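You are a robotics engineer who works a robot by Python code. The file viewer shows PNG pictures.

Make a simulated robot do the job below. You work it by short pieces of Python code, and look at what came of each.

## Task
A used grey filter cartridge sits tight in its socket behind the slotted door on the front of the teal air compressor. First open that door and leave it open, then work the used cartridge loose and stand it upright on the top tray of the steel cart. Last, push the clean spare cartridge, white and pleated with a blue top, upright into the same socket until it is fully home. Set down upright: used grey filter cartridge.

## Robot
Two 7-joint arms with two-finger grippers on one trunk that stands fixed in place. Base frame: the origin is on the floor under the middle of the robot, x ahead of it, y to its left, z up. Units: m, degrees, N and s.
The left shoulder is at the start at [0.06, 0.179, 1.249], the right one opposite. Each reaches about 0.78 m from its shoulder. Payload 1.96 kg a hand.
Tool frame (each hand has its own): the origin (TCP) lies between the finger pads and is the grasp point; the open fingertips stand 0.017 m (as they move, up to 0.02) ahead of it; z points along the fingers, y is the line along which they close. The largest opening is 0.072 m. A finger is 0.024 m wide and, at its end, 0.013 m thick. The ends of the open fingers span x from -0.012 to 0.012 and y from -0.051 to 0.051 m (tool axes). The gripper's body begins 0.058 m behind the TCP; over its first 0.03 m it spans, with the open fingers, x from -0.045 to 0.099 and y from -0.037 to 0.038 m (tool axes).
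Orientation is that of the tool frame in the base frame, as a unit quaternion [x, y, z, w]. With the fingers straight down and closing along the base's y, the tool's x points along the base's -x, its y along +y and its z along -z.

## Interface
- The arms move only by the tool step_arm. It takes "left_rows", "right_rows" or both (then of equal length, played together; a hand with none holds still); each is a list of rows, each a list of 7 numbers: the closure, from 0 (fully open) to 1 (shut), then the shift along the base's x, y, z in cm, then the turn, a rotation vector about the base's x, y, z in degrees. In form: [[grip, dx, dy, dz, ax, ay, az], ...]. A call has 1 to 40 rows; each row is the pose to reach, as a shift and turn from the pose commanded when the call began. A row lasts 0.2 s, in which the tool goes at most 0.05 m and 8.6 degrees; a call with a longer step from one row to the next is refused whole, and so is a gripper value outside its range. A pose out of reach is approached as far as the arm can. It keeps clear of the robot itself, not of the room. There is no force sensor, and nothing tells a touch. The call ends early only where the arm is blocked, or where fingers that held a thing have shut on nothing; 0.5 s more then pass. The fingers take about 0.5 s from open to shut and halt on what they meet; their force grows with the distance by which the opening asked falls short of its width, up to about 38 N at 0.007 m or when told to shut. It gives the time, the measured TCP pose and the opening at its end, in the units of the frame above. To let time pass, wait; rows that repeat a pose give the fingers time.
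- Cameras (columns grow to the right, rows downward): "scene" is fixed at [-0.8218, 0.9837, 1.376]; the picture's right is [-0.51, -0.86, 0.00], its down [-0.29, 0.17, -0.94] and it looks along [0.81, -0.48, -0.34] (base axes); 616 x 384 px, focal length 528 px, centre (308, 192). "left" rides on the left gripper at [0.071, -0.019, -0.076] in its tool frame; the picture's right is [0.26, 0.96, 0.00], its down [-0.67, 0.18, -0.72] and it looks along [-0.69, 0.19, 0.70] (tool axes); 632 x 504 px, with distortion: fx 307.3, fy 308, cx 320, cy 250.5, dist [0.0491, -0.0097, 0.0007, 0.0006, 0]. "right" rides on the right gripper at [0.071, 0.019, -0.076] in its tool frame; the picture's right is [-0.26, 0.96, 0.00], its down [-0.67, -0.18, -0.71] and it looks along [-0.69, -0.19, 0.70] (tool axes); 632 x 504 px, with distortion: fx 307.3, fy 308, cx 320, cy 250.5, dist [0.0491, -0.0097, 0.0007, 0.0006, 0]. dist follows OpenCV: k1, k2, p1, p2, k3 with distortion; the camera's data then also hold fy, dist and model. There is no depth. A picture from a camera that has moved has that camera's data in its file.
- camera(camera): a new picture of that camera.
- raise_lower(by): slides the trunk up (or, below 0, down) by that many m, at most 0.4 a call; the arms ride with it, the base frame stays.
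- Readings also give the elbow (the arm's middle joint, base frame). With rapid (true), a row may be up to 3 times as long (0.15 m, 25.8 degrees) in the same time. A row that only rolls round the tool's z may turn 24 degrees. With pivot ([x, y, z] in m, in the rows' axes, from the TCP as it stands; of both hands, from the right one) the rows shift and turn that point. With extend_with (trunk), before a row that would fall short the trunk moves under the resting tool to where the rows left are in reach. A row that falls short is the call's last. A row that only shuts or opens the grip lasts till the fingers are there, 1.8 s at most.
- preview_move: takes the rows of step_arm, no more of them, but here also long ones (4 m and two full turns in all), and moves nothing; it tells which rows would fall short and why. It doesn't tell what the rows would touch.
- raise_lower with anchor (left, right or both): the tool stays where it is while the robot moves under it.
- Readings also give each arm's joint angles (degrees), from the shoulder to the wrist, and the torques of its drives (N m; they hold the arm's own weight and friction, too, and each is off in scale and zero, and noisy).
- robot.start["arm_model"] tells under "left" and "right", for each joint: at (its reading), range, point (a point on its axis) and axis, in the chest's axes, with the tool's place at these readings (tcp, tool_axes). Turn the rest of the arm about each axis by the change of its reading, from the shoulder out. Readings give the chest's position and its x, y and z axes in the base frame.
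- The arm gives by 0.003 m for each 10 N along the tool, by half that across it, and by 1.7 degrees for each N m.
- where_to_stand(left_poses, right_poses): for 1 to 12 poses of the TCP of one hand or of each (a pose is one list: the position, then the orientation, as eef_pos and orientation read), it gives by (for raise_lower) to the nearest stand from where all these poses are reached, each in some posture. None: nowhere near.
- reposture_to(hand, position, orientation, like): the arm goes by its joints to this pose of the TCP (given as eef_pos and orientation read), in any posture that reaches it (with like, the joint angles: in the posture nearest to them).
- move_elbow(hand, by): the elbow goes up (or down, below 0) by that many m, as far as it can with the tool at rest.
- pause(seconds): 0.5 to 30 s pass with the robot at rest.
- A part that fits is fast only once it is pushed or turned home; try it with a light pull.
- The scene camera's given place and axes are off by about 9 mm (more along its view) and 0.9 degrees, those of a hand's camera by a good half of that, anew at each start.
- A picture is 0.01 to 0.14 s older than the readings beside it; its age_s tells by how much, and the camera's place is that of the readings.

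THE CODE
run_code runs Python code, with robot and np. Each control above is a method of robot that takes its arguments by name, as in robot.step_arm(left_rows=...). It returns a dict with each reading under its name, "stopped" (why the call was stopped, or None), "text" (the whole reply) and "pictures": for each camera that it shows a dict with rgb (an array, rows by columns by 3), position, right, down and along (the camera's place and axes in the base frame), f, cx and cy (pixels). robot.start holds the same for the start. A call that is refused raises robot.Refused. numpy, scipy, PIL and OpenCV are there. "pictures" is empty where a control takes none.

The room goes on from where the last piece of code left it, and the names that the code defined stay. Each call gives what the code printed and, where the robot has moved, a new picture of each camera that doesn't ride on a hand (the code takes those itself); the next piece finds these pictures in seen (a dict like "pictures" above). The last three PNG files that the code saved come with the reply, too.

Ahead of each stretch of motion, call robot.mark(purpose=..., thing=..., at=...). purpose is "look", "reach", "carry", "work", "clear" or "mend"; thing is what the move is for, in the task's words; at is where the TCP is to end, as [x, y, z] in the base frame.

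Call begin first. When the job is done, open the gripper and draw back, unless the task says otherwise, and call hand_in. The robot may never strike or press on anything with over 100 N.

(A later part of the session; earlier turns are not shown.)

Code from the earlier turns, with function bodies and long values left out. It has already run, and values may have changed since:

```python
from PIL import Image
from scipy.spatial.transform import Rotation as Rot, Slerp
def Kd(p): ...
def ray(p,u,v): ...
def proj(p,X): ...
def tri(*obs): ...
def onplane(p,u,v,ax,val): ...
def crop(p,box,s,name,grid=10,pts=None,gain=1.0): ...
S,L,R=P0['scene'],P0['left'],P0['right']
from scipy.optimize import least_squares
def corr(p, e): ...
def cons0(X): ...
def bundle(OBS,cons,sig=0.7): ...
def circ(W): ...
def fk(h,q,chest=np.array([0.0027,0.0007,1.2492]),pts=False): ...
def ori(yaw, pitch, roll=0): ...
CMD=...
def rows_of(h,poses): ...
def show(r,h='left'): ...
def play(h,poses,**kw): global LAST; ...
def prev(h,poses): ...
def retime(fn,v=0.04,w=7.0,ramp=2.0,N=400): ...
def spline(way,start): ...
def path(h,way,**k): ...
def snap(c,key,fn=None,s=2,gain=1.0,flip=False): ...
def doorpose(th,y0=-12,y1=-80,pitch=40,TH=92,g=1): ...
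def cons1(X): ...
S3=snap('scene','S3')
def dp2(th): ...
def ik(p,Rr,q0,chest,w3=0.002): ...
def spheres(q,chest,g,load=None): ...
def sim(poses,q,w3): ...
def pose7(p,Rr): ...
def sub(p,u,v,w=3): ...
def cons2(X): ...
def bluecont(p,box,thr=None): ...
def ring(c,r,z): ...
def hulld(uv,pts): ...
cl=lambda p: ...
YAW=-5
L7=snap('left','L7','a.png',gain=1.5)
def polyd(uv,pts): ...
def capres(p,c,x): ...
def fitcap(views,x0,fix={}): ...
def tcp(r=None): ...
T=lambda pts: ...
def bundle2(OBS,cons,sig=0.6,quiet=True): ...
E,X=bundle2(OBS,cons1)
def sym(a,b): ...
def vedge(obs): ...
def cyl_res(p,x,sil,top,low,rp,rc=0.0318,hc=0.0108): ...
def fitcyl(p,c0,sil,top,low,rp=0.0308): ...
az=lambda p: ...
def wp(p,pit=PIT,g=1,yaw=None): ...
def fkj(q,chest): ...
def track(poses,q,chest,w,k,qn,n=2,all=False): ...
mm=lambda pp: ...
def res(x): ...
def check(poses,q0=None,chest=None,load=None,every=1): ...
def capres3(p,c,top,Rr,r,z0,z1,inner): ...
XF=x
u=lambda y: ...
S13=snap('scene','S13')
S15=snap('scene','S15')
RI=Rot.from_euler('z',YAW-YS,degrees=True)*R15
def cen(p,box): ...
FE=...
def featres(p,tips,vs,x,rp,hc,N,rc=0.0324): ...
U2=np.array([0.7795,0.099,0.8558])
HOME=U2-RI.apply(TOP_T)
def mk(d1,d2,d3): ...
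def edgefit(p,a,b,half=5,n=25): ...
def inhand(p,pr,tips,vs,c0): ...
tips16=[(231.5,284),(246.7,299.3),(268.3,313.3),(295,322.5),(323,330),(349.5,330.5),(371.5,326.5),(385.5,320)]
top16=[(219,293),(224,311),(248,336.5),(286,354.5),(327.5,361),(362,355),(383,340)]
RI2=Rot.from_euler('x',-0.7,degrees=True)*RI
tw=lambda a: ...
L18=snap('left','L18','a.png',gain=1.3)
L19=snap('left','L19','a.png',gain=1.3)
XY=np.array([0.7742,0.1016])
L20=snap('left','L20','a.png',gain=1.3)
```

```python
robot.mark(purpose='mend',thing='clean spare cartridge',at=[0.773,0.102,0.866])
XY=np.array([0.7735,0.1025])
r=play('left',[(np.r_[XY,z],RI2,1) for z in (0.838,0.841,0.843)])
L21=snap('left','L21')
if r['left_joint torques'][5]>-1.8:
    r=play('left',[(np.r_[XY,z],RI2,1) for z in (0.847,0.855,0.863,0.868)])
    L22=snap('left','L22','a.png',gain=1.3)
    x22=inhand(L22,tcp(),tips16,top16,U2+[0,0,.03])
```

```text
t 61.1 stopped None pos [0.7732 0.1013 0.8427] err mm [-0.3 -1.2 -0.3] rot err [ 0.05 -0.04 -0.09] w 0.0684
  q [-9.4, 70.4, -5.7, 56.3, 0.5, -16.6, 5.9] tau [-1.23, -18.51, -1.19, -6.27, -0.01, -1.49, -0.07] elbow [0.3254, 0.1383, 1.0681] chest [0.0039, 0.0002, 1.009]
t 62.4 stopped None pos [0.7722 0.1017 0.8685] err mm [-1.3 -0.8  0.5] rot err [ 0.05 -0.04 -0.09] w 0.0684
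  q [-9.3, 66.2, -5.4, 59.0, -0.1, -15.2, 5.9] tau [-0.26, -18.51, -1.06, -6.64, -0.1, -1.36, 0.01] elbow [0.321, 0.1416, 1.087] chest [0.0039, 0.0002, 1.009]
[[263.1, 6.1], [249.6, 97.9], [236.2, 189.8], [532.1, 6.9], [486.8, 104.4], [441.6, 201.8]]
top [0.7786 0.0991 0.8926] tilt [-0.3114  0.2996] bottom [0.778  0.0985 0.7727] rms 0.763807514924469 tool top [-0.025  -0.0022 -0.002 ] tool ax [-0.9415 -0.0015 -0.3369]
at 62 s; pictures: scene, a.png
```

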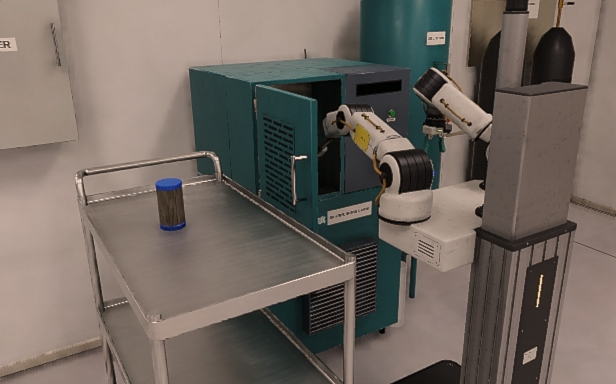

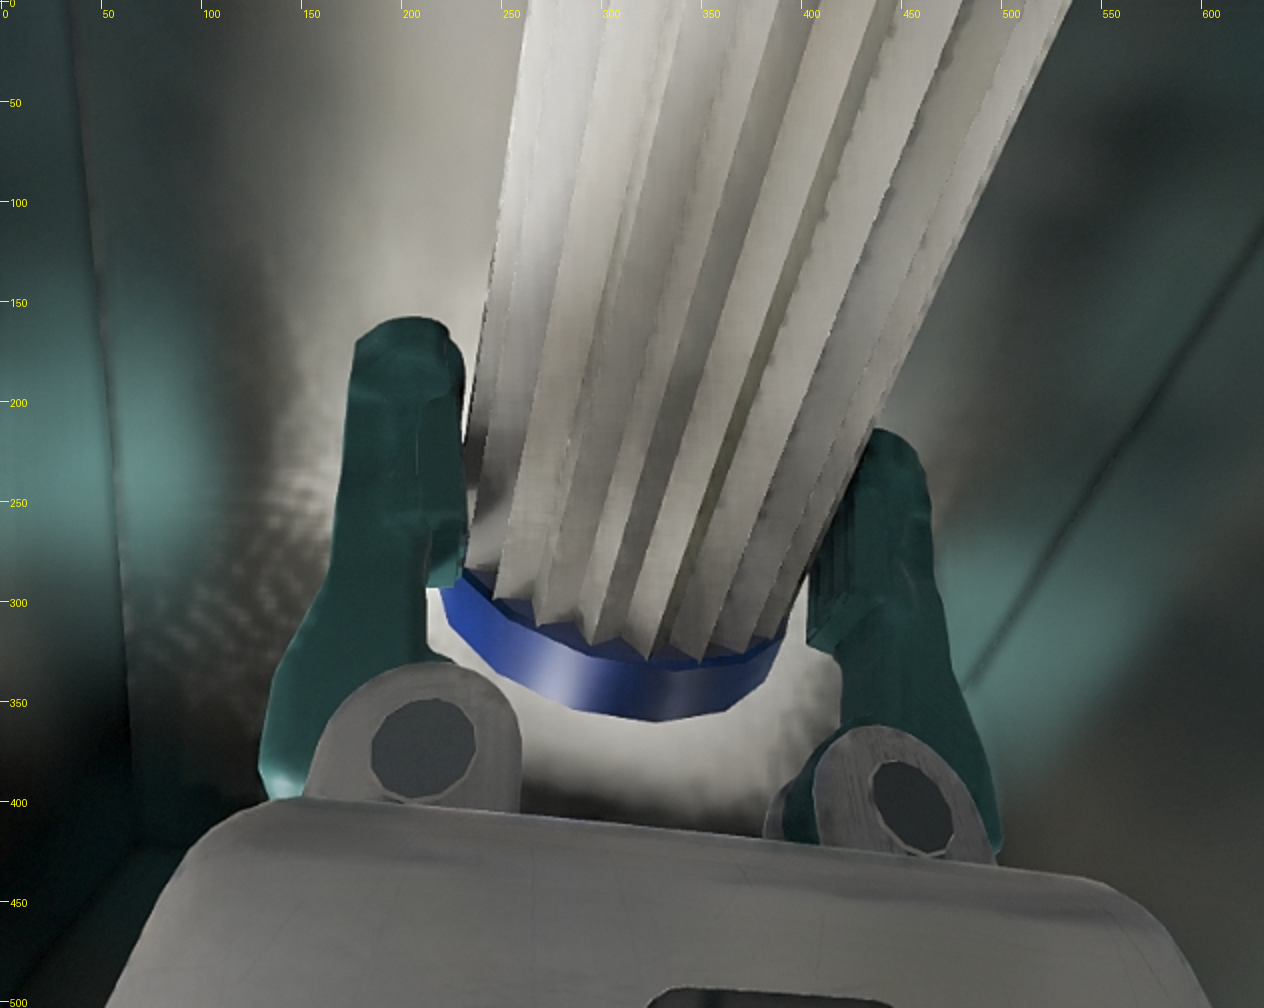

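```python
robot.mark(purpose='work',thing='clean spare cartridge',at=list(HOME))
XY=np.array([0.7738,0.1027]);RI2=Rot.from_euler('x',-0.55,degrees=True)*RI
r=play('left',[(np.r_[XY,z],RI2,1) for z in (0.864,0.857,0.850,0.845,0.842)])
L23=snap('left','L23','a.png',gain=1.3)
x23=inhand(L23,tcp(),tips16,top16,U2+[0,0,.01])
```

```text
t 63.9 stopped None pos [0.7724 0.1016 0.8425] err mm [-1.4 -1.1  0.5] rot err [-0.1  -0.04 -0.09] w 0.0684
  q [-9.2, 70.2, -5.5, 56.6, 0.3, -16.8, 5.8] tau [-0.61, -19.35, -1.2, -6.55, -0.1, -1.45, -0.04] elbow [0.3229, 0.1398, 1.0669] chest [0.0039, 0.0002, 1.009]
[[263.0, 6.1], [249.6, 98.0], [236.2, 189.8], [532.1, 7.0], [486.8, 104.3], [441.4, 201.7]]
top [0.7802 0.1004 0.8664] tilt [-0.1668  0.5154] bottom [0.7791 0.1    0.7464] rms 0.7677091320181129 tool top [-0.0251 -0.0007 -0.0007] tool ax [-0.9429 -0.0036 -0.3332]
at 64 s; pictures: scene, a.png
```

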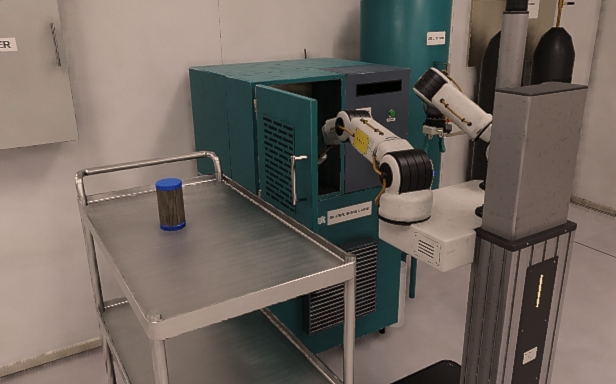

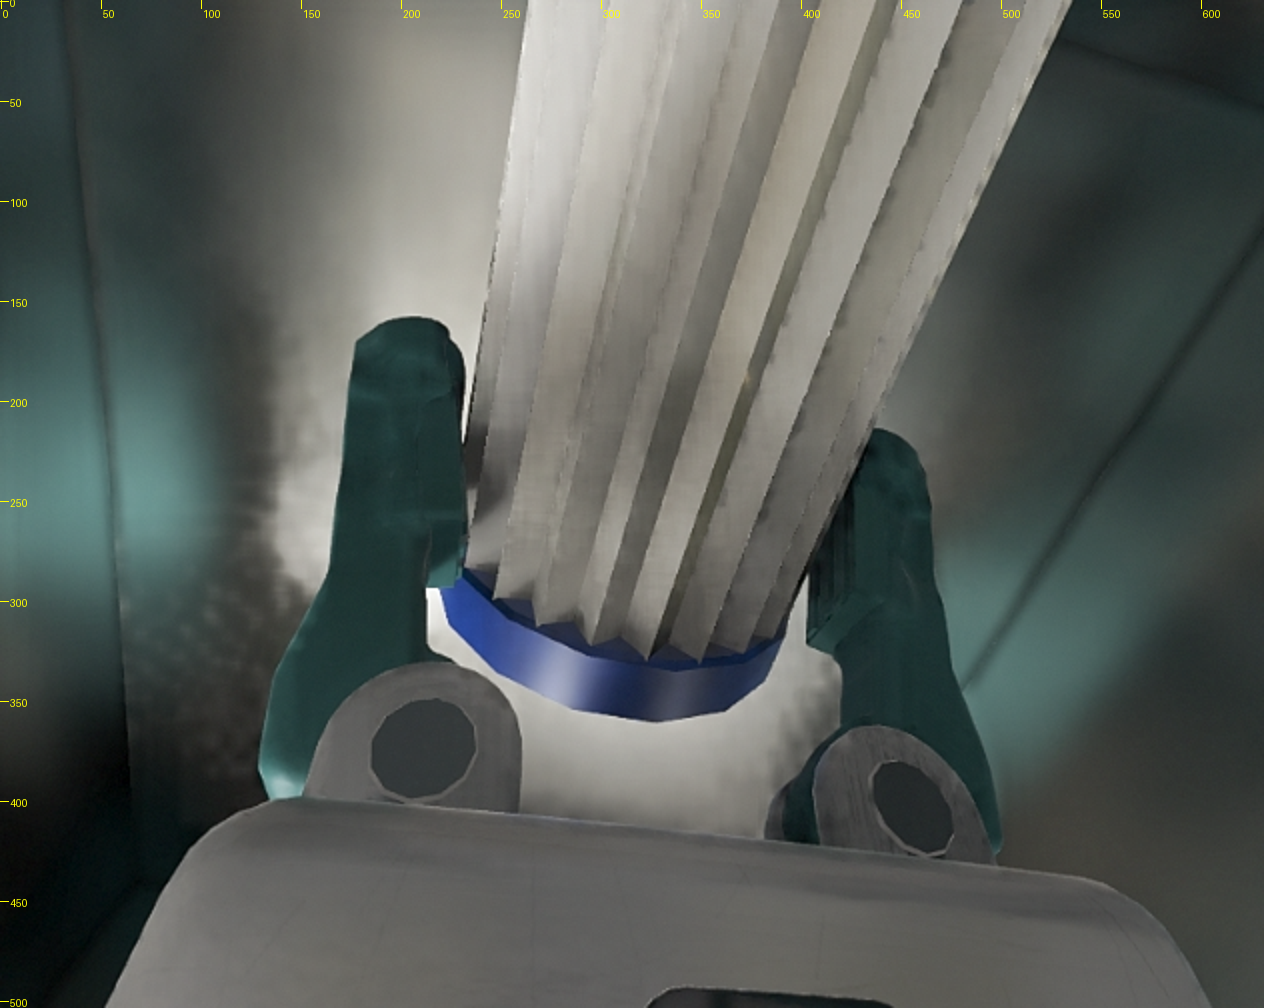

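```python
r=play('left',[(np.r_[XY,z],RI2,1) for z in (0.839,0.836,0.833,0.830,0.827,0.824,0.823)])
L24=snap('left','L24','a.png',gain=1.3)
x24=inhand(L24,tcp(),tips16,top16,U2)
def strip(ps,fn):
    ims=[]
    for p in ps:
        crop(p,(500,0,600,50),6,'tmp.jpg',gain=1.7,grid=10);ims.append(np.array(Image.open('tmp.jpg')))
    if len(ims)%2: ims.append(ims[-1]*0)
    Image.fromarray(np.vstack([np.hstack(ims[i:i+2]) for i in range(0,len(ims),2)])).save(fn)
strip([L18,L19,L20,L24],'b.png')
```

```text
t 65.3 stopped None pos [0.7727 0.1015 0.8323] err mm [-1.1 -1.2  9.3] rot err [ 0.03 -0.72 -0.11] w 0.0684
  q [-9.5, 72.9, -6.1, 54.3, 1.2, -17.7, 5.4] tau [-0.03, -8.48, -0.08, -0.66, -0.09, 1.31, 0.12] elbow [0.3249, 0.1383, 1.0542] chest [0.0011, -0.0009, 1.0101]
[[262.9, 6.1], [249.5, 97.9], [236.2, 189.8], [532.4, 7.1], [487.0, 104.5], [441.6, 201.8]]
top [0.7812 0.0977 0.8565] tilt [-0.0043 -0.2139] bottom [0.7816 0.0976 0.7365] rms 0.7712294243913332 tool top [-0.0257 -0.0032  0.0003] tool ax [-0.9426 -0.0043 -0.334 ]
at 65 s; pictures: scene, a.png, b.png
```

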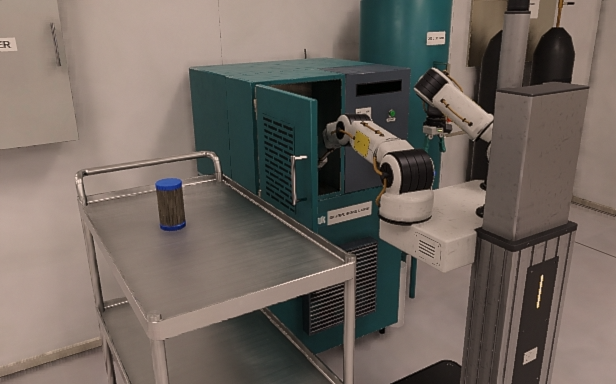

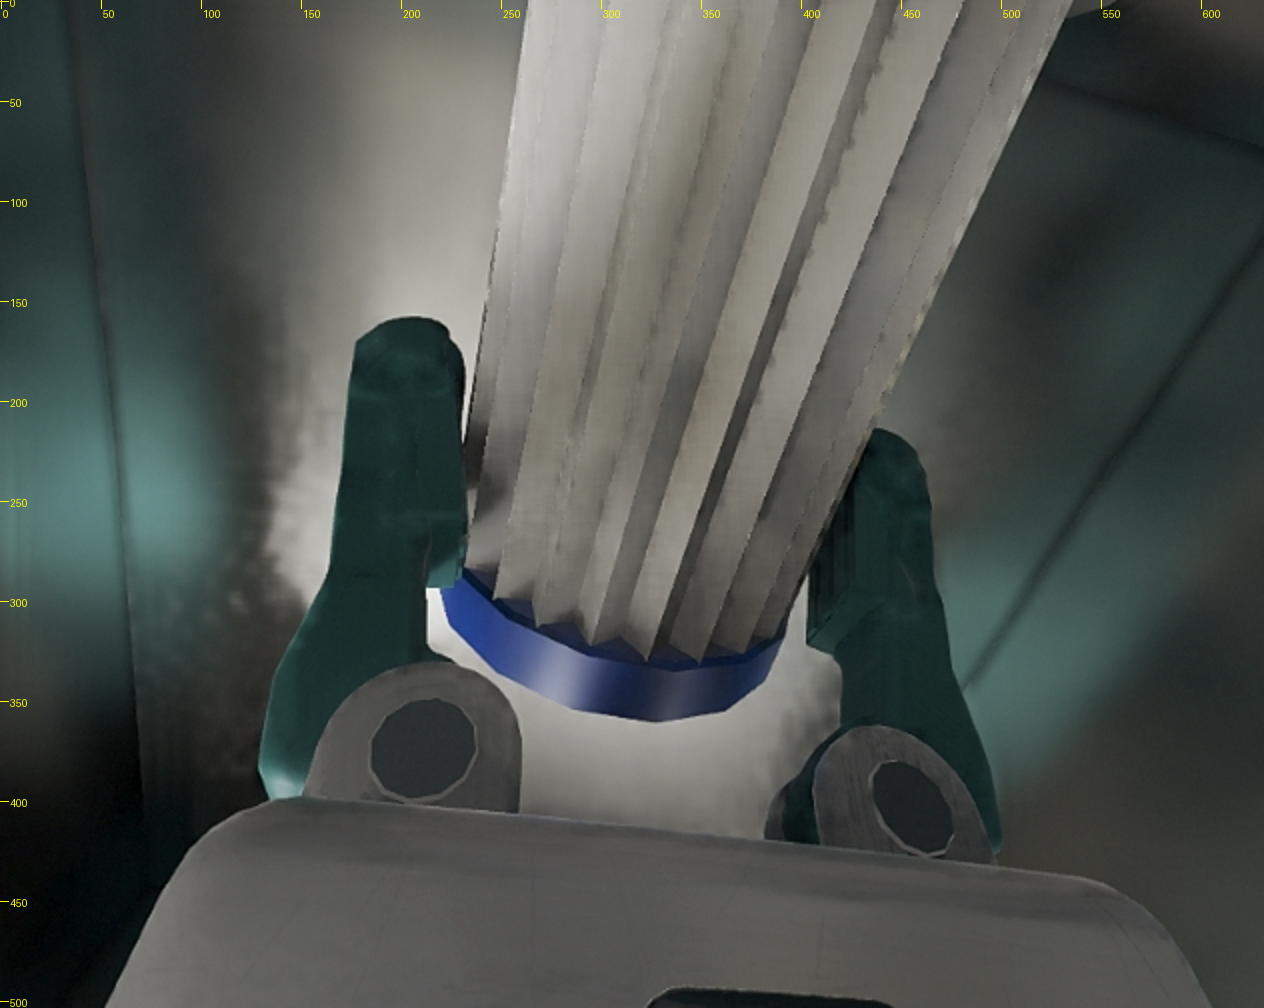

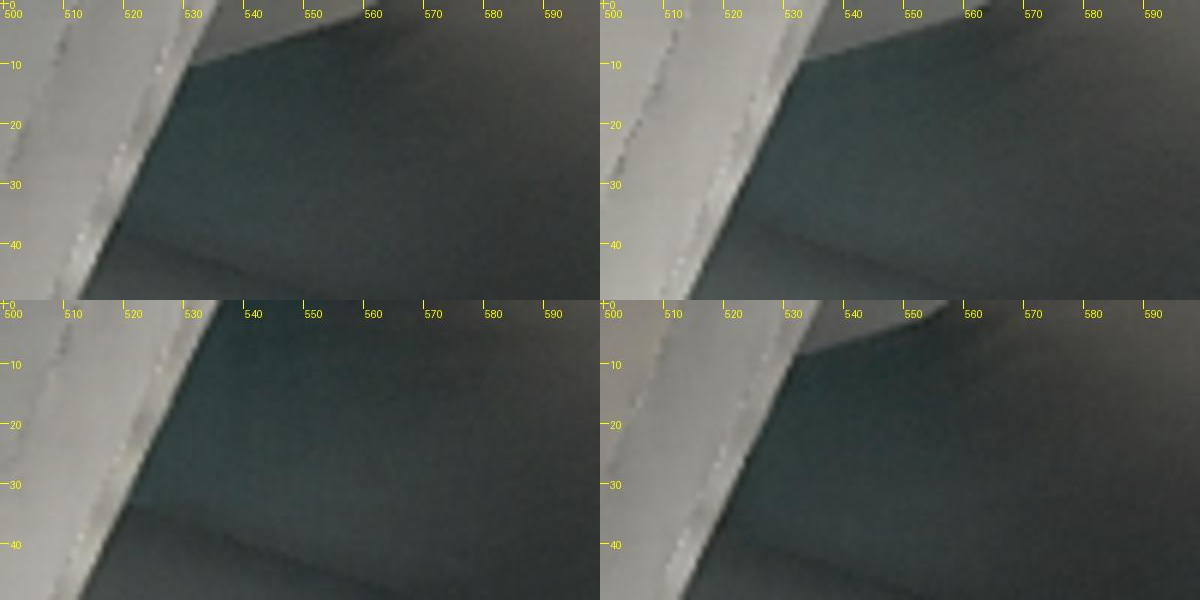

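```python
r=play('left',[(np.r_[XY,z],RI2,1) for z in (0.826,0.829,0.8315,0.833,0.8335)])
L25=snap('left','L25')
strip([L24,L25],'b.png')
```

```text
t 66.6 stopped None pos [0.7719 0.1017 0.8325] err mm [-1.9 -1.  -1. ] rot err [-0.15  0.12  0.01] w 0.0684
  q [-9.4, 71.6, -5.7, 55.6, 0.8, -17.2, 5.6] tau [-0.14, -19.01, -0.89, -6.44, -0.13, -1.55, 0.0] elbow [0.3259, 0.1357, 1.0594] chest [0.0024, -0.0006, 1.0083]
at 67 s; pictures: scene, b.png
```

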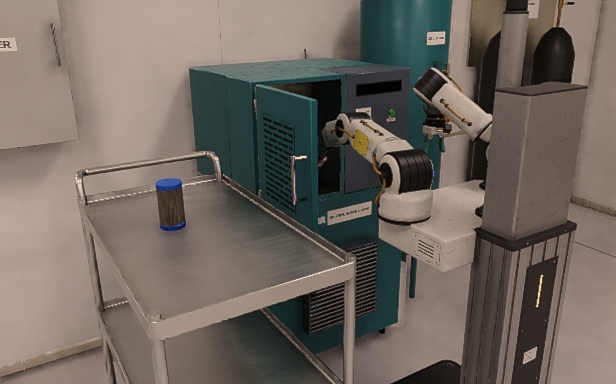

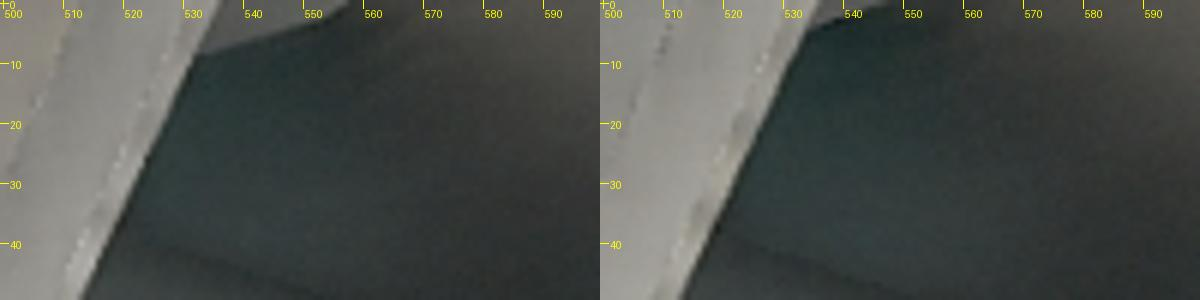

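```python
r=play('left',[(np.r_[XY,z],RI2,1) for z in (0.8343,0.835)])
L26=snap('left','L26')
strip([L25,L26],'b.png')
```

```text
t 67.1 stopped None pos [0.7726 0.1019 0.836 ] err mm [-1.2 -0.8  1. ] rot err [-0.16 -0.04  0.01] w 0.0684
  q [-9.3, 71.5, -5.6, 55.6, 0.6, -17.0, 5.7] tau [-0.09, -18.95, -1.28, -6.6, -0.09, -1.38, 0.02] elbow [0.3259, 0.1357, 1.0594] chest [0.0024, -0.0006, 1.0084]
at 67 s; pictures: scene, b.png
```

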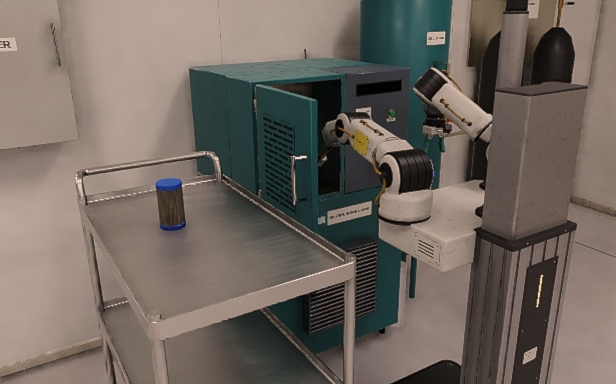

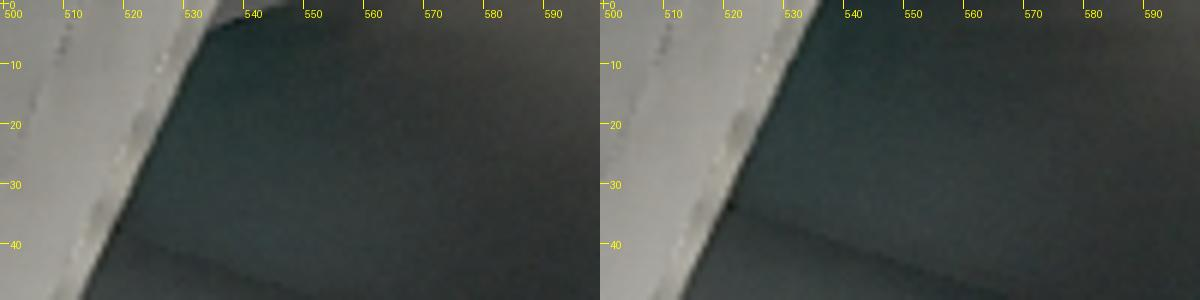

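```python
def rimz(p,c,pts,r=0.0396):
    out=[]
    for u_,v_ in pts:
        o,d=ray(cl(p),u_,v_);a=d[:2]@d[:2];b=2*d[:2]@(o[:2]-c[:2]);cc=(o[:2]-c[:2])@(o[:2]-c[:2])-r*r
        D=b*b-4*a*cc;out.append(o[2]+d[2]*(-b+np.sqrt(max(D,0)))/(2*a))
    return np.array(out)
def fit_up(p,tips,vs,sil):
    s=least_squares(lambda x:np.r_[featres(cl(p),tips,vs,x,0.0316,0.0109,24.25),2*cyl_res(cl(p),x,sil,[],[],x[7]),(x[7]-.0315)/.0003],np.r_[U2,0,0,np.pi,np.pi,.0315],x_scale='jac');x=s.x
    return x[:3],x[:3]-0.104*Rot.from_rotvec([x[3],x[4],0]).apply([0,0,1]),np.degrees(x[3:5])
t,b,ti=fit_up(L7,FE['L7'][1],FE['L7'][2],edgefit(L7,(280,6),(252,175))+edgefit(L7,(424,30),(368,205)))
print('used',t,b,ti,t[2]-rimz(L7,b,[(426,24),(431,23.3),(438,20),(444.5,16.5)]))
for n,p,pts in [('L18',L18,[(532,10.3),(545,6.3),(558,2.5)]),('L19',L19,[(534,9.7),(548,5.5),(562,1.7)]),('L24',L24,[(533,8.7),(544,5.6),(554,2.5)]),('L25',L25,[(535,4),(545,1)])]:
    t,b,ti=fit_up(p,tips16,top16,edgefit(p,(262,6),(238,190))+edgefit(p,(526,22),(442,202)))
    print(n,t,b,ti,t[2]-rimz(p,b,pts))
# heights of both cartridges on the tray, from the scene camera
Sx=corr(S,E['scene']+np.r_[XF[9:12],0,0,0]);I=Rot.identity()
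for n,p,b1,b2,c0 in [('used',S13,(150,172,187,194),(155,216,190,234),[.423,.639]),('used',S15,(150,172,187,194),(155,216,190,234),[.423,.639]),('spare',S,(208,155,245,178),(210,198,244,214),[.478,.458]),('spare',S3,(208,155,245,178),(210,198,244,214),[.478,.458])]:
    a_,b_=bluecont(p,b1),bluecont(p,b2)
    s=least_squares(lambda x:np.r_[capres3(Sx,a_,np.r_[x[:2],.848+x[2]],I,x[3],0,-.011,'lo'),capres3(Sx,b_,np.r_[x[:2],.848],I,x[3],.011,0,'hi')],np.r_[c0,.12,.032],x_scale=.001,loss='soft_l1',f_scale=.5);print(n,s.x)
```

```text
used [0.7791 0.0991 0.8556] [0.778  0.0992 0.7516] [0.0666 0.5727] [0.1024 0.1021 0.1024 0.1023]
L18 [0.7804 0.0977 0.8558] [0.7805 0.0977 0.7518] [-0.0086 -0.0508] [0.1029 0.1028 0.1023]
L19 [0.7811 0.0977 0.8562] [0.7818 0.0977 0.7522] [ 0.0339 -0.4158] [0.1027 0.1026 0.102 ]
L24 [0.7812 0.0977 0.8565] [0.7815 0.0976 0.7525] [-0.0053 -0.2164] [0.1032 0.1031 0.1029]
L25 [0.7801 0.0989 0.8564] [0.7792 0.0982 0.7524] [-0.3691  0.5395] [0.1046 0.1045]
used [0.4246 0.637  0.1186 0.0317]
used [0.4245 0.6368 0.1185 0.0318]
spare [0.4797 0.458  0.1204 0.0318]
spare [0.4795 0.4583 0.1206 0.0318]
at 67 s; pictures: none, as the robot has not moved
```

```python
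XY0=XY.copy();XY=np.array([0.7741,0.1020]);RI3=Rot.from_rotvec([0.3,-0.45,0],degrees=True)*RI2
robot.mark(purpose='mend',thing='clean spare cartridge',at=list(HOME))
up=[(np.r_[XY0,z],RI2,1) for z in (0.841,0.853)]+[(np.r_[XY,z],RI3,1) for z in (0.871,0.887,0.895,0.895,0.887,0.873,0.860,0.851,0.845,0.841,0.838)]
r=play('left',up)
L27=snap('left','L27')
print(fit_up(L27,tips16,top16,edgefit(L27,(262,6),(238,190))+edgefit(L27,(526,22),(442,202))))
if r['left_eef_pos'][2]<0.840:
    robot.mark(purpose='work',thing='clean spare cartridge',at=list(HOME))
    r=play('left',[(np.r_[XY,z],RI3,1) for z in (0.835,0.8325,0.8305,0.829)])
    L28=snap('left','L28')
    print(fit_up(L28,tips16,top16,edgefit(L28,(262,6),(238,190))+edgefit(L28,(526,22),(442,202))))
    strip([L24,L28],'b.png')
```

```text
t 70.0 stopped None pos [0.7746 0.1012 0.8376] err mm [ 0.5 -0.8 -0.4] rot err [ 0.02  0.39 -0.08] w 0.0684
  q [-9.6, 71.1, -6.1, 56.0, 1.2, -17.2, 5.1] tau [-0.91, -18.81, -1.58, -6.36, -0.08, -1.48, -0.04] elbow [0.3222, 0.1386, 1.0624] chest [0.0024, -0.0005, 1.0084]
(array([0.7802, 0.0983, 0.8618]), array([0.7799, 0.0986, 0.7578]), array([0.1513, 0.158 ]))
t 71.0 stopped None pos [0.7736 0.1006 0.8331] err mm [-0.5 -1.4  4.1] rot err [-0.06  0.04  0.02] w 0.0684
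  q [-9.5, 72.5, -6.0, 54.6, 1.2, -17.4, 5.1] tau [-0.92, -15.47, -1.5, -4.91, -0.04, -0.48, -0.06] elbow [0.3222, 0.1384, 1.0551] chest [0.001, -0.0, 1.0096]
(array([0.781 , 0.0982, 0.8564]), array([0.7811, 0.0983, 0.7524]), array([ 0.0544, -0.0724]))
at 71 s; pictures: scene, b.png
```

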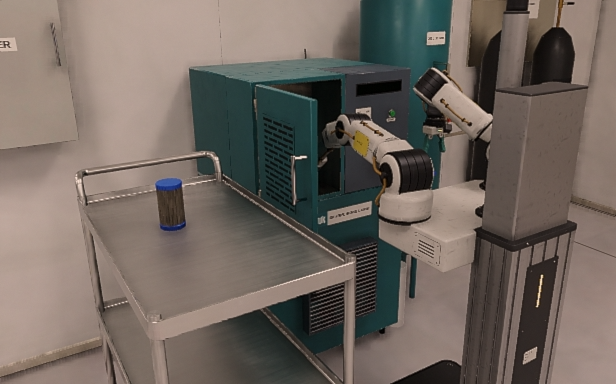

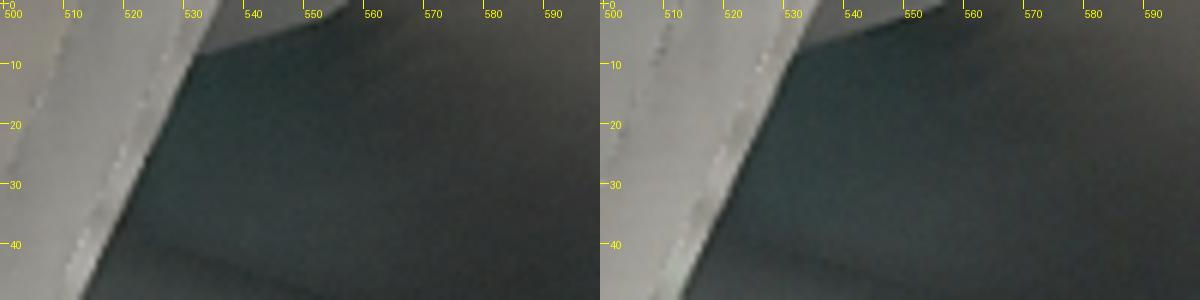

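```python
def look(key):
    p=snap('left',key);print(fit_up(p,tips16,top16,edgefit(p,(262,6),(238,190))+edgefit(p,(526,22),(442,202))));return p
r=play('left',[(np.r_[XY,z],RI3,1) for z in (0.831,0.8325,0.8334)])
L29=look('L29');strip([L28,L29],'b.png')
```

```text
t 72.3 stopped None pos [0.7723 0.1017 0.8338] err mm [-1.8 -0.3  0.4] rot err [-0.11  0.14 -0.3 ] w 0.0684
  q [-9.5, 71.9, -6.0, 55.4, 1.2, -17.6, 5.1] tau [-0.78, -18.95, -1.17, -6.44, -0.05, -1.38, -0.05] elbow [0.3247, 0.1363, 1.0623] chest [0.002, 0.0002, 1.0093]
(array([0.7819, 0.0983, 0.8582]), array([0.7817, 0.0986, 0.7542]), array([0.1521, 0.1214]))
at 72 s; pictures: scene, b.png
```

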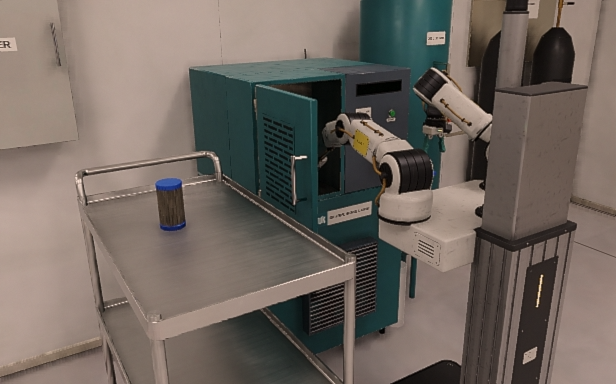

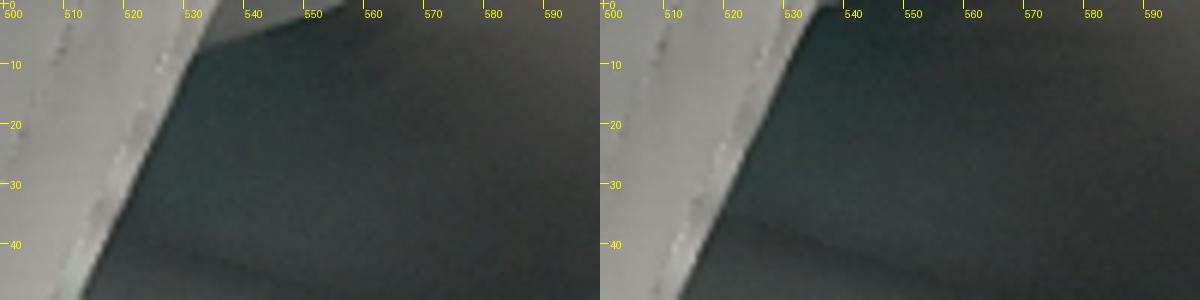

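```python
def pz(z):
    F=max(0,(0.832-z)*1700)
    return (np.array([XY[0]-0.00007*F,XY[1],z]),Rot.from_euler('y',0.04*F,degrees=True)*RI3,1)
def trial(F,key):
    z1=0.832-F/1700;z0=CMD['left'][0][2];n=max(3,int(np.ceil((z0-z1)/0.004)))
    r=play('left',[pz(z) for z in np.linspace(z0,z1,n+1)[1:]]);a=look(key+'p')
    if r['stopped']: return None,a,a
    r=play('left',[pz(z) for z in list(np.linspace(z1,0.8315,n)[1:])+[0.8332]]);b=look(key+'u')
    t=r['left_joint torques'];f=((-18.95-t[1])/0.716+(-6.5-t[3])/0.45+(-1.42-t[5])/0.185)/3
    print('press',F,'pull held',round(f,1),'N');return f,a,b
ims=[]
for F in (11,23):
    f,a,b=trial(F,'T%d'%F);ims+=[a,b]
    if f is None or f>1.2: break
strip(ims,'b.png')
```

```text
t 73.1 stopped None pos [0.7727 0.1023 0.8324] err mm [-0.6  0.3  6.9] rot err [-0.16 -0.55 -0.04] w 0.0684
  q [-9.5, 72.5, -6.0, 55.0, 1.3, -17.9, 5.1] tau [-0.73, -12.63, -1.34, -1.84, -0.29, 0.61, -0.24] elbow [0.3221, 0.1353, 1.0597] chest [0.0016, -0.0017, 1.0091]
(array([0.7801, 0.0984, 0.8559]), array([0.7806, 0.0986, 0.7519]), array([ 0.0881, -0.2984]))
t 74.1 stopped None pos [0.7738 0.1025 0.8335] err mm [-0.3  0.5  0.3] rot err [-0.15  0.3  -0.05] w 0.0684
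  q [-9.3, 72.0, -5.8, 55.1, 0.9, -17.4, 5.2] tau [-0.5, -19.33, -1.9, -6.4, -0.06, -1.64, -0.08] elbow [0.3244, 0.1399, 1.0601] chest [0.0024, -0.0003, 1.0094]
(array([0.7813, 0.0986, 0.8572]), array([0.7809, 0.0987, 0.7532]), array([0.0751, 0.229 ]))
press 11 pull held 0.5 N
t 75.3 stopped None pos [0.7737 0.1024 0.8327] err mm [ 1.2  0.4 14.2] rot err [-0.18 -1.35 -0.05] w 0.0684
  q [-9.5, 73.2, -6.0, 53.9, 1.4, -17.7, 5.1] tau [-2.25, -1.94, 1.19, 4.5, -0.4, 3.75, -0.03] elbow [0.3251, 0.1375, 1.0542] chest [-0.0, -0.0008, 1.0103]
(array([0.7815, 0.0984, 0.8562]), array([0.7822, 0.0987, 0.7522]), array([ 0.1318, -0.3566]))
t 76.5 stopped None pos [0.7727 0.1022 0.8355] err mm [-1.4  0.2  2.3] rot err [ 0.08  0.29 -0.17] w 0.0684
  q [-9.6, 71.8, -6.2, 55.5, 1.4, -17.4, 4.9] tau [-0.38, -18.31, -1.09, -6.73, -0.18, -1.37, 0.06] elbow [0.3248, 0.1356, 1.0629] chest [0.0039, -0.0004, 1.0084]
(array([0.7803, 0.0994, 0.8579]), array([0.78  , 0.1001, 0.7539]), array([0.361 , 0.2025]))
press 23 pull held -0.2 N
at 77 s; pictures: scene, b.png
```

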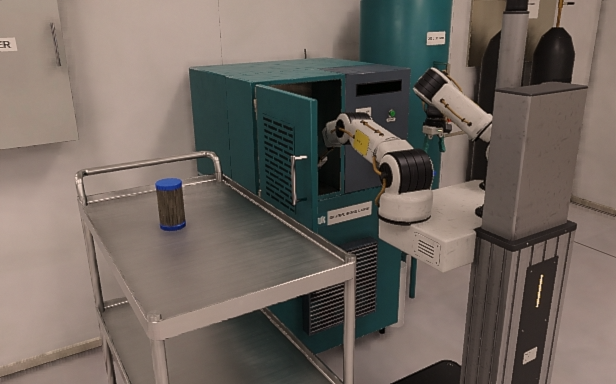

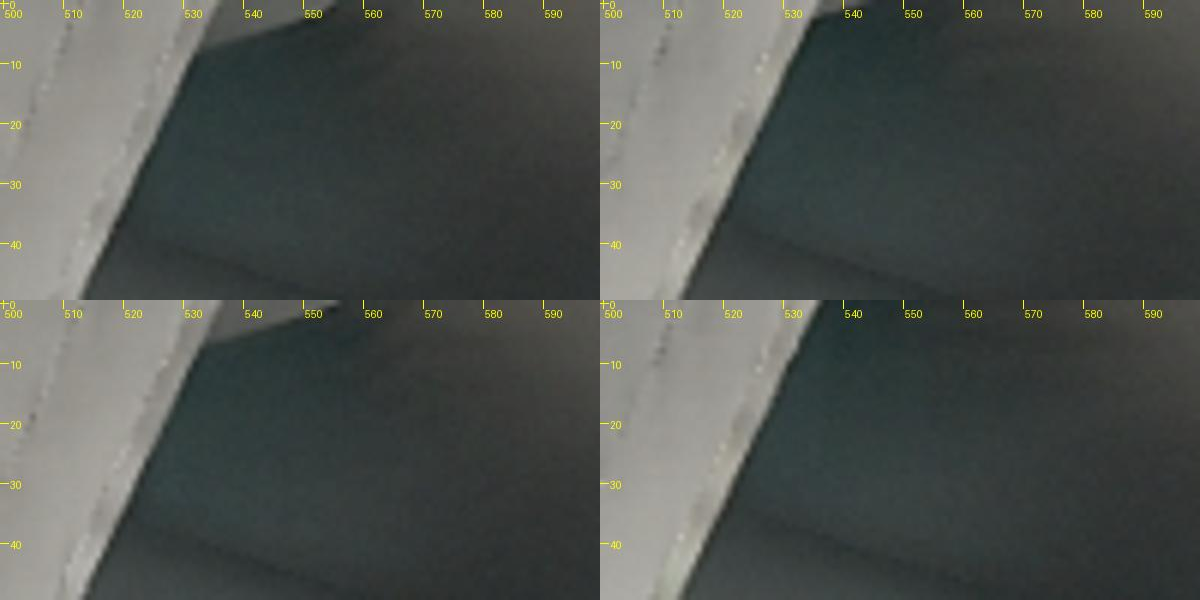

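```python
CEN=np.r_[XY,0]+0.008*u(YAW)
TW=0.0
def pz(z,a=None):
    a=TW if a is None else a
    F=max(0,(0.832-z)*1700);Rz=Rot.from_euler('z',a,degrees=True)
    return (CEN+Rz.apply(np.array([XY[0],XY[1],z])-CEN)+[-0.00007*F,0,0],Rot.from_euler('y',0.025*F,degrees=True)*Rz*RI3,1)
pp=[pz(0.833,a) for a in (1.5,4.5,8,11,13,13.5)]
check(pp,every=2);prev('left',pp+[pz(0.805,13.5)])
play('left',pp);TW=13.5
f,a,b=trial(18,'Y18');strip([a,b],'b.png')
crop(b,(0,0,632,504),2,'a.png',grid=50,gain=1.3)
```

```text
0 [0.774 0.102 0.833] [-11  73  -8  54   7 -17   3] e0.0 clr 0.021 cam-low | 0.063 upper-door
2 [0.774 0.101 0.833] [-19  75 -20  52  32 -15  -8] e0.0 clr 0.020 cam-low | 0.081 wrist-socket
4 [0.774 0.1   0.833] [-24  79 -30  50  59 -13 -22] e0.0 clr 0.019 cam-low | 0.081 wrist-socket
5 [0.774 0.1   0.833] [-24  79 -30  49  62 -13 -25] e0.0 clr 0.019 cam-low | 0.081 wrist-socket
every row is in reach
t 78.7 stopped None pos [0.7743 0.1003 0.8337] err mm [0.1 0.2 0.7] rot err [ 0.1  -0.15 -0.18] w 0.0684
  q [-29.1, 80.9, -41.4, 50.9, 58.1, -9.2, -9.5] tau [-0.64, -18.74, -5.57, -5.14, -0.18, -1.32, -0.05] elbow [0.3066, 0.0672, 1.0275] chest [0.004, -0.0006, 1.0085]
t 79.7 stopped None pos [0.7724 0.0998 0.8318] err mm [-0.5 -0.3 10.4] rot err [-0.07 -0.93  0.11] w 0.0684
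  q [-28.9, 81.8, -41.8, 50.0, 59.2, -9.4, -9.7] tau [-2.05, -2.91, 2.65, 2.6, -0.26, 3.42, -0.08] elbow [0.3072, 0.0663, 1.0213] chest [0.0012, -0.0006, 1.0085]
(array([0.7799, 0.0986, 0.8563]), array([0.7807, 0.0991, 0.7523]), array([ 0.2624, -0.4316]))
t 80.6 stopped None pos [0.7729 0.0994 0.832 ] err mm [-1.3 -0.7 -1.2] rot err [0.08 0.01 0.23] w 0.0684
  q [-29.2, 81.0, -41.7, 51.0, 58.8, -9.2, -9.8] tau [-0.54, -18.06, -5.52, -4.22, -0.21, -1.39, 0.02] elbow [0.31, 0.0659, 1.0257] chest [0.0032, -0.0003, 1.0077]
(array([0.7819, 0.0985, 0.8562]), array([0.7818, 0.099 , 0.7522]), array([0.2804, 0.0256]))
press 18 pull held -2.2 N
at 81 s; pictures: scene, b.png, a.png
```

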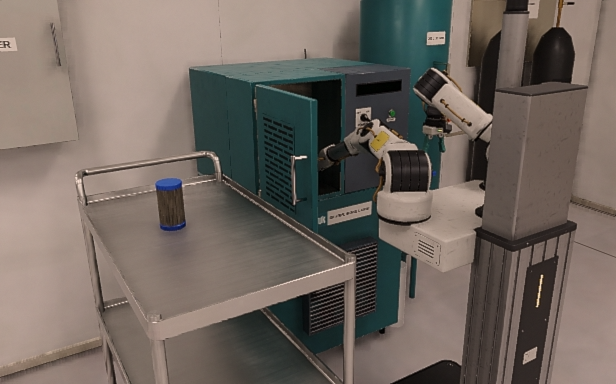

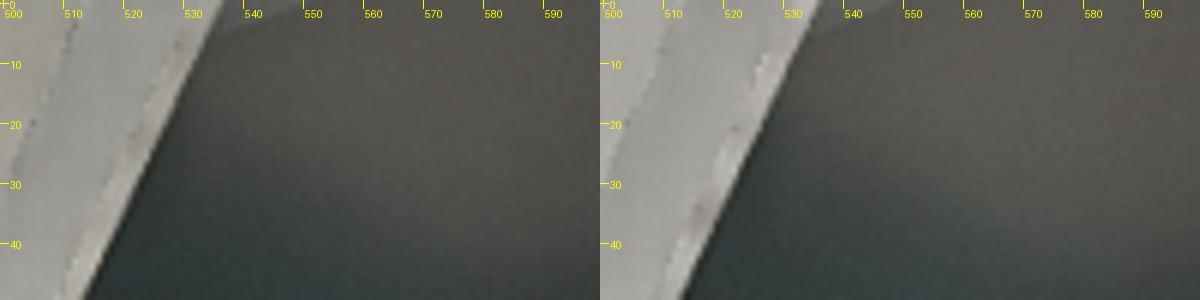

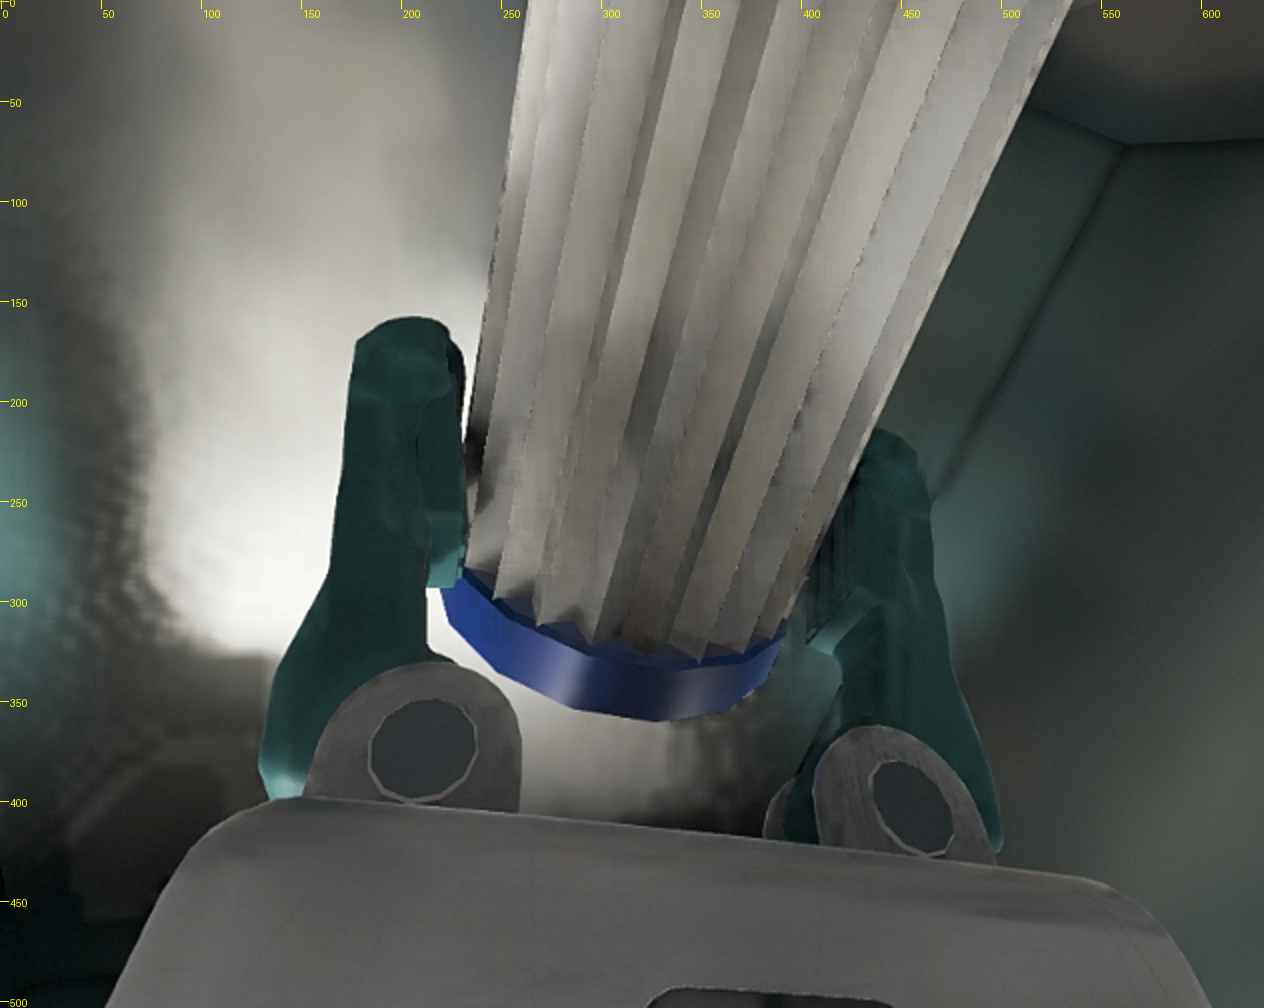

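```python
play('left',[pz(0.8341),pz(0.8348)]);c=look('Y18c');strip([b,c],'b.png')
```

```text
t 81.2 stopped None pos [0.7728 0.0987 0.8353] err mm [-1.4 -1.4  0.5] rot err [0.08 0.01 0.23] w 0.0684
  q [-29.4, 80.5, -41.7, 51.4, 58.7, -9.0, -9.9] tau [-1.18, -18.16, -5.92, -4.49, -0.12, -1.33, -0.02] elbow [0.3076, 0.0651, 1.0304] chest [0.0032, -0.0002, 1.008]
(array([0.7796, 0.098 , 0.86  ]), array([0.7798, 0.0984, 0.756 ]), array([ 0.2319, -0.1113]))
at 81 s; pictures: scene, b.png
```

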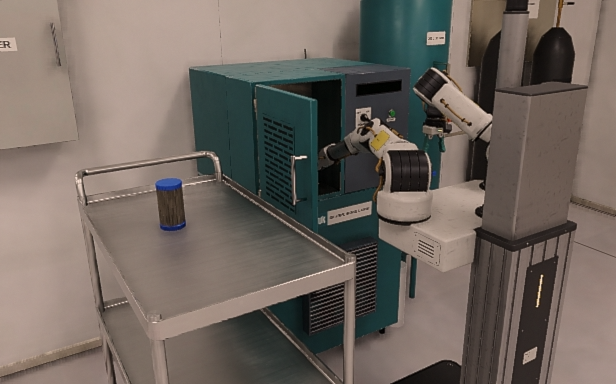

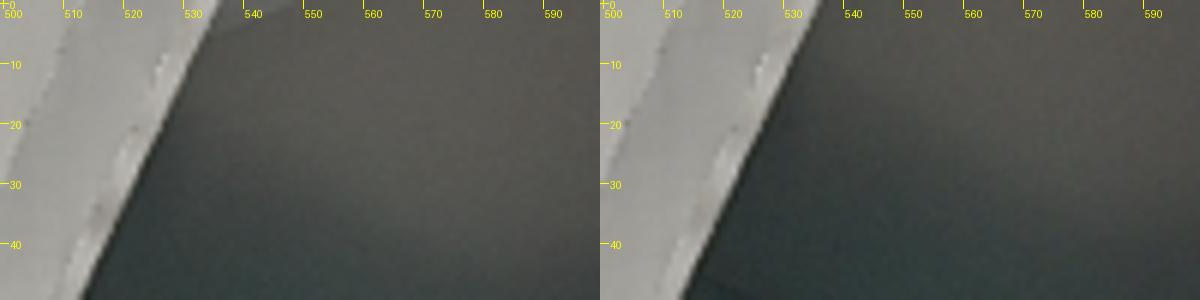

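```python
z1=0.8095
r=play('left',[pz(z) for z in (0.832,0.828,0.824,0.820,0.816,0.813,0.811,z1)]);a=look('H45p')
crop(a,(0,0,632,504),2,'a.png',grid=50,gain=1.3)
if not r['stopped']:
    r=play('left',[pz(z) for z in (0.814,0.820,0.826,0.830,0.8315)]);b=look('H45u');strip([a,b],'b.png')
```

```text
t 83.0 stopped None pos [0.7717 0.0997 0.8321] err mm [ 0.2 -0.4 22.6] rot err [ 0.13 -1.93  0.07] w 0.0674
  q [-28.8, 83.1, -42.9, 48.6, 61.3, -9.2, -10.7] tau [-3.49, 11.2, 8.76, 8.69, 0.22, 7.97, -0.1] elbow [0.3099, 0.0685, 1.0163] chest [-0.0003, -0.0001, 1.0094]
(array([0.78  , 0.0989, 0.8548]), array([0.7812, 0.0995, 0.7508]), array([ 0.3452, -0.6404]))
t 84.4 stopped None pos [0.7712 0.1003 0.833 ] err mm [-2.9  0.2  1.5] rot err [ 0.01  0.14 -0.09] w 0.0674
  q [-28.9, 80.4, -40.6, 51.5, 57.4, -9.4, -9.7] tau [0.07, -18.42, -5.63, -4.57, -0.17, -1.3, -0.04] elbow [0.3063, 0.0662, 1.0265] chest [0.004, -0.0007, 1.0088]
(array([0.7804, 0.0986, 0.8564]), array([0.7805, 0.0987, 0.7524]), array([ 0.0774, -0.0383]))
at 84 s; pictures: scene, a.png, b.png
```

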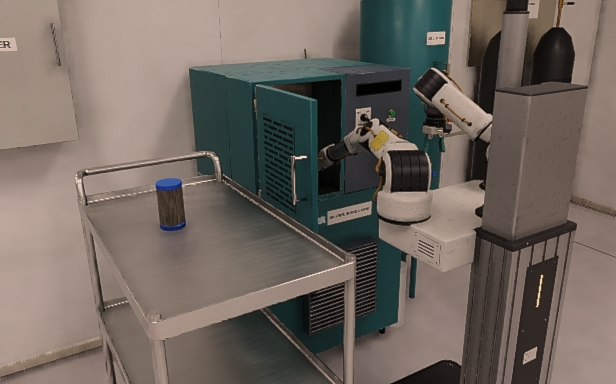

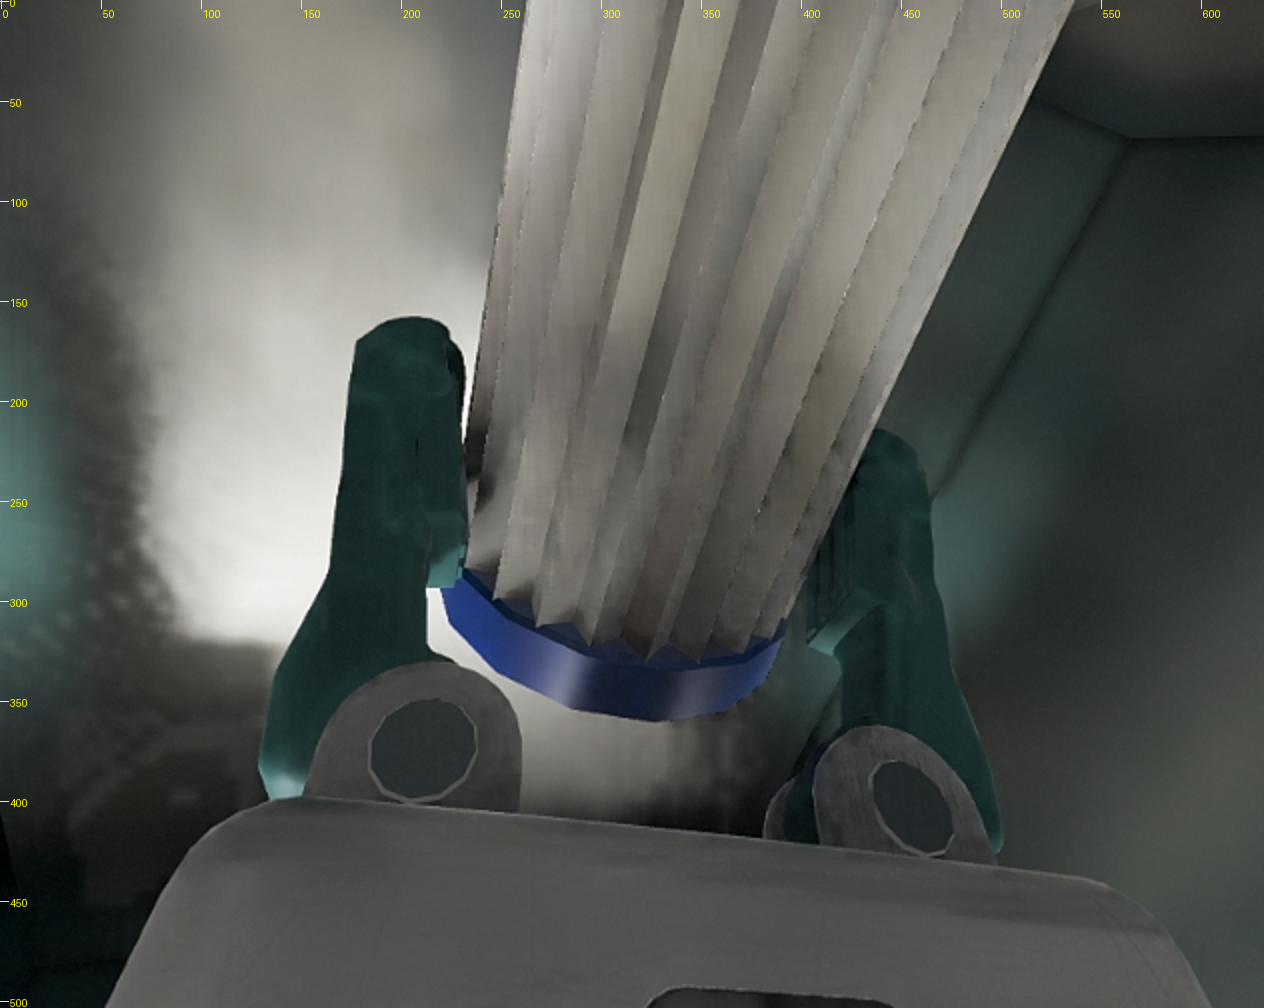

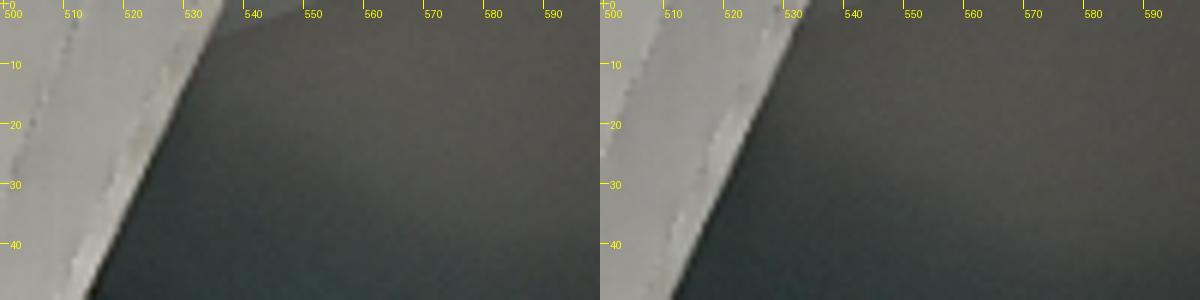

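```python
crop(b,(0,0,632,504),2,'a.png',grid=50,gain=1.3)
play('left',[pz(0.8327),pz(0.8338)]);c=look('H45c')
crop(c,(0,0,632,504),2,'b.png',grid=50,gain=1.3)
```

```text
t 84.9 stopped None pos [0.7725 0.1001 0.834 ] err mm [-1.7 -0.   0.2] rot err [ 0.01  0.26 -0.08] w 0.0674
  q [-29.0, 80.4, -40.9, 51.4, 57.9, -9.1, -9.9] tau [-0.22, -18.48, -6.16, -5.01, -0.17, -1.53, -0.1] elbow [0.3082, 0.0675, 1.029] chest [0.004, -0.0007, 1.009]
(array([0.7803, 0.0997, 0.8582]), array([0.7803, 0.0999, 0.7542]), array([0.1152, 0.0389]))
at 85 s; pictures: scene, a.png, b.png
```

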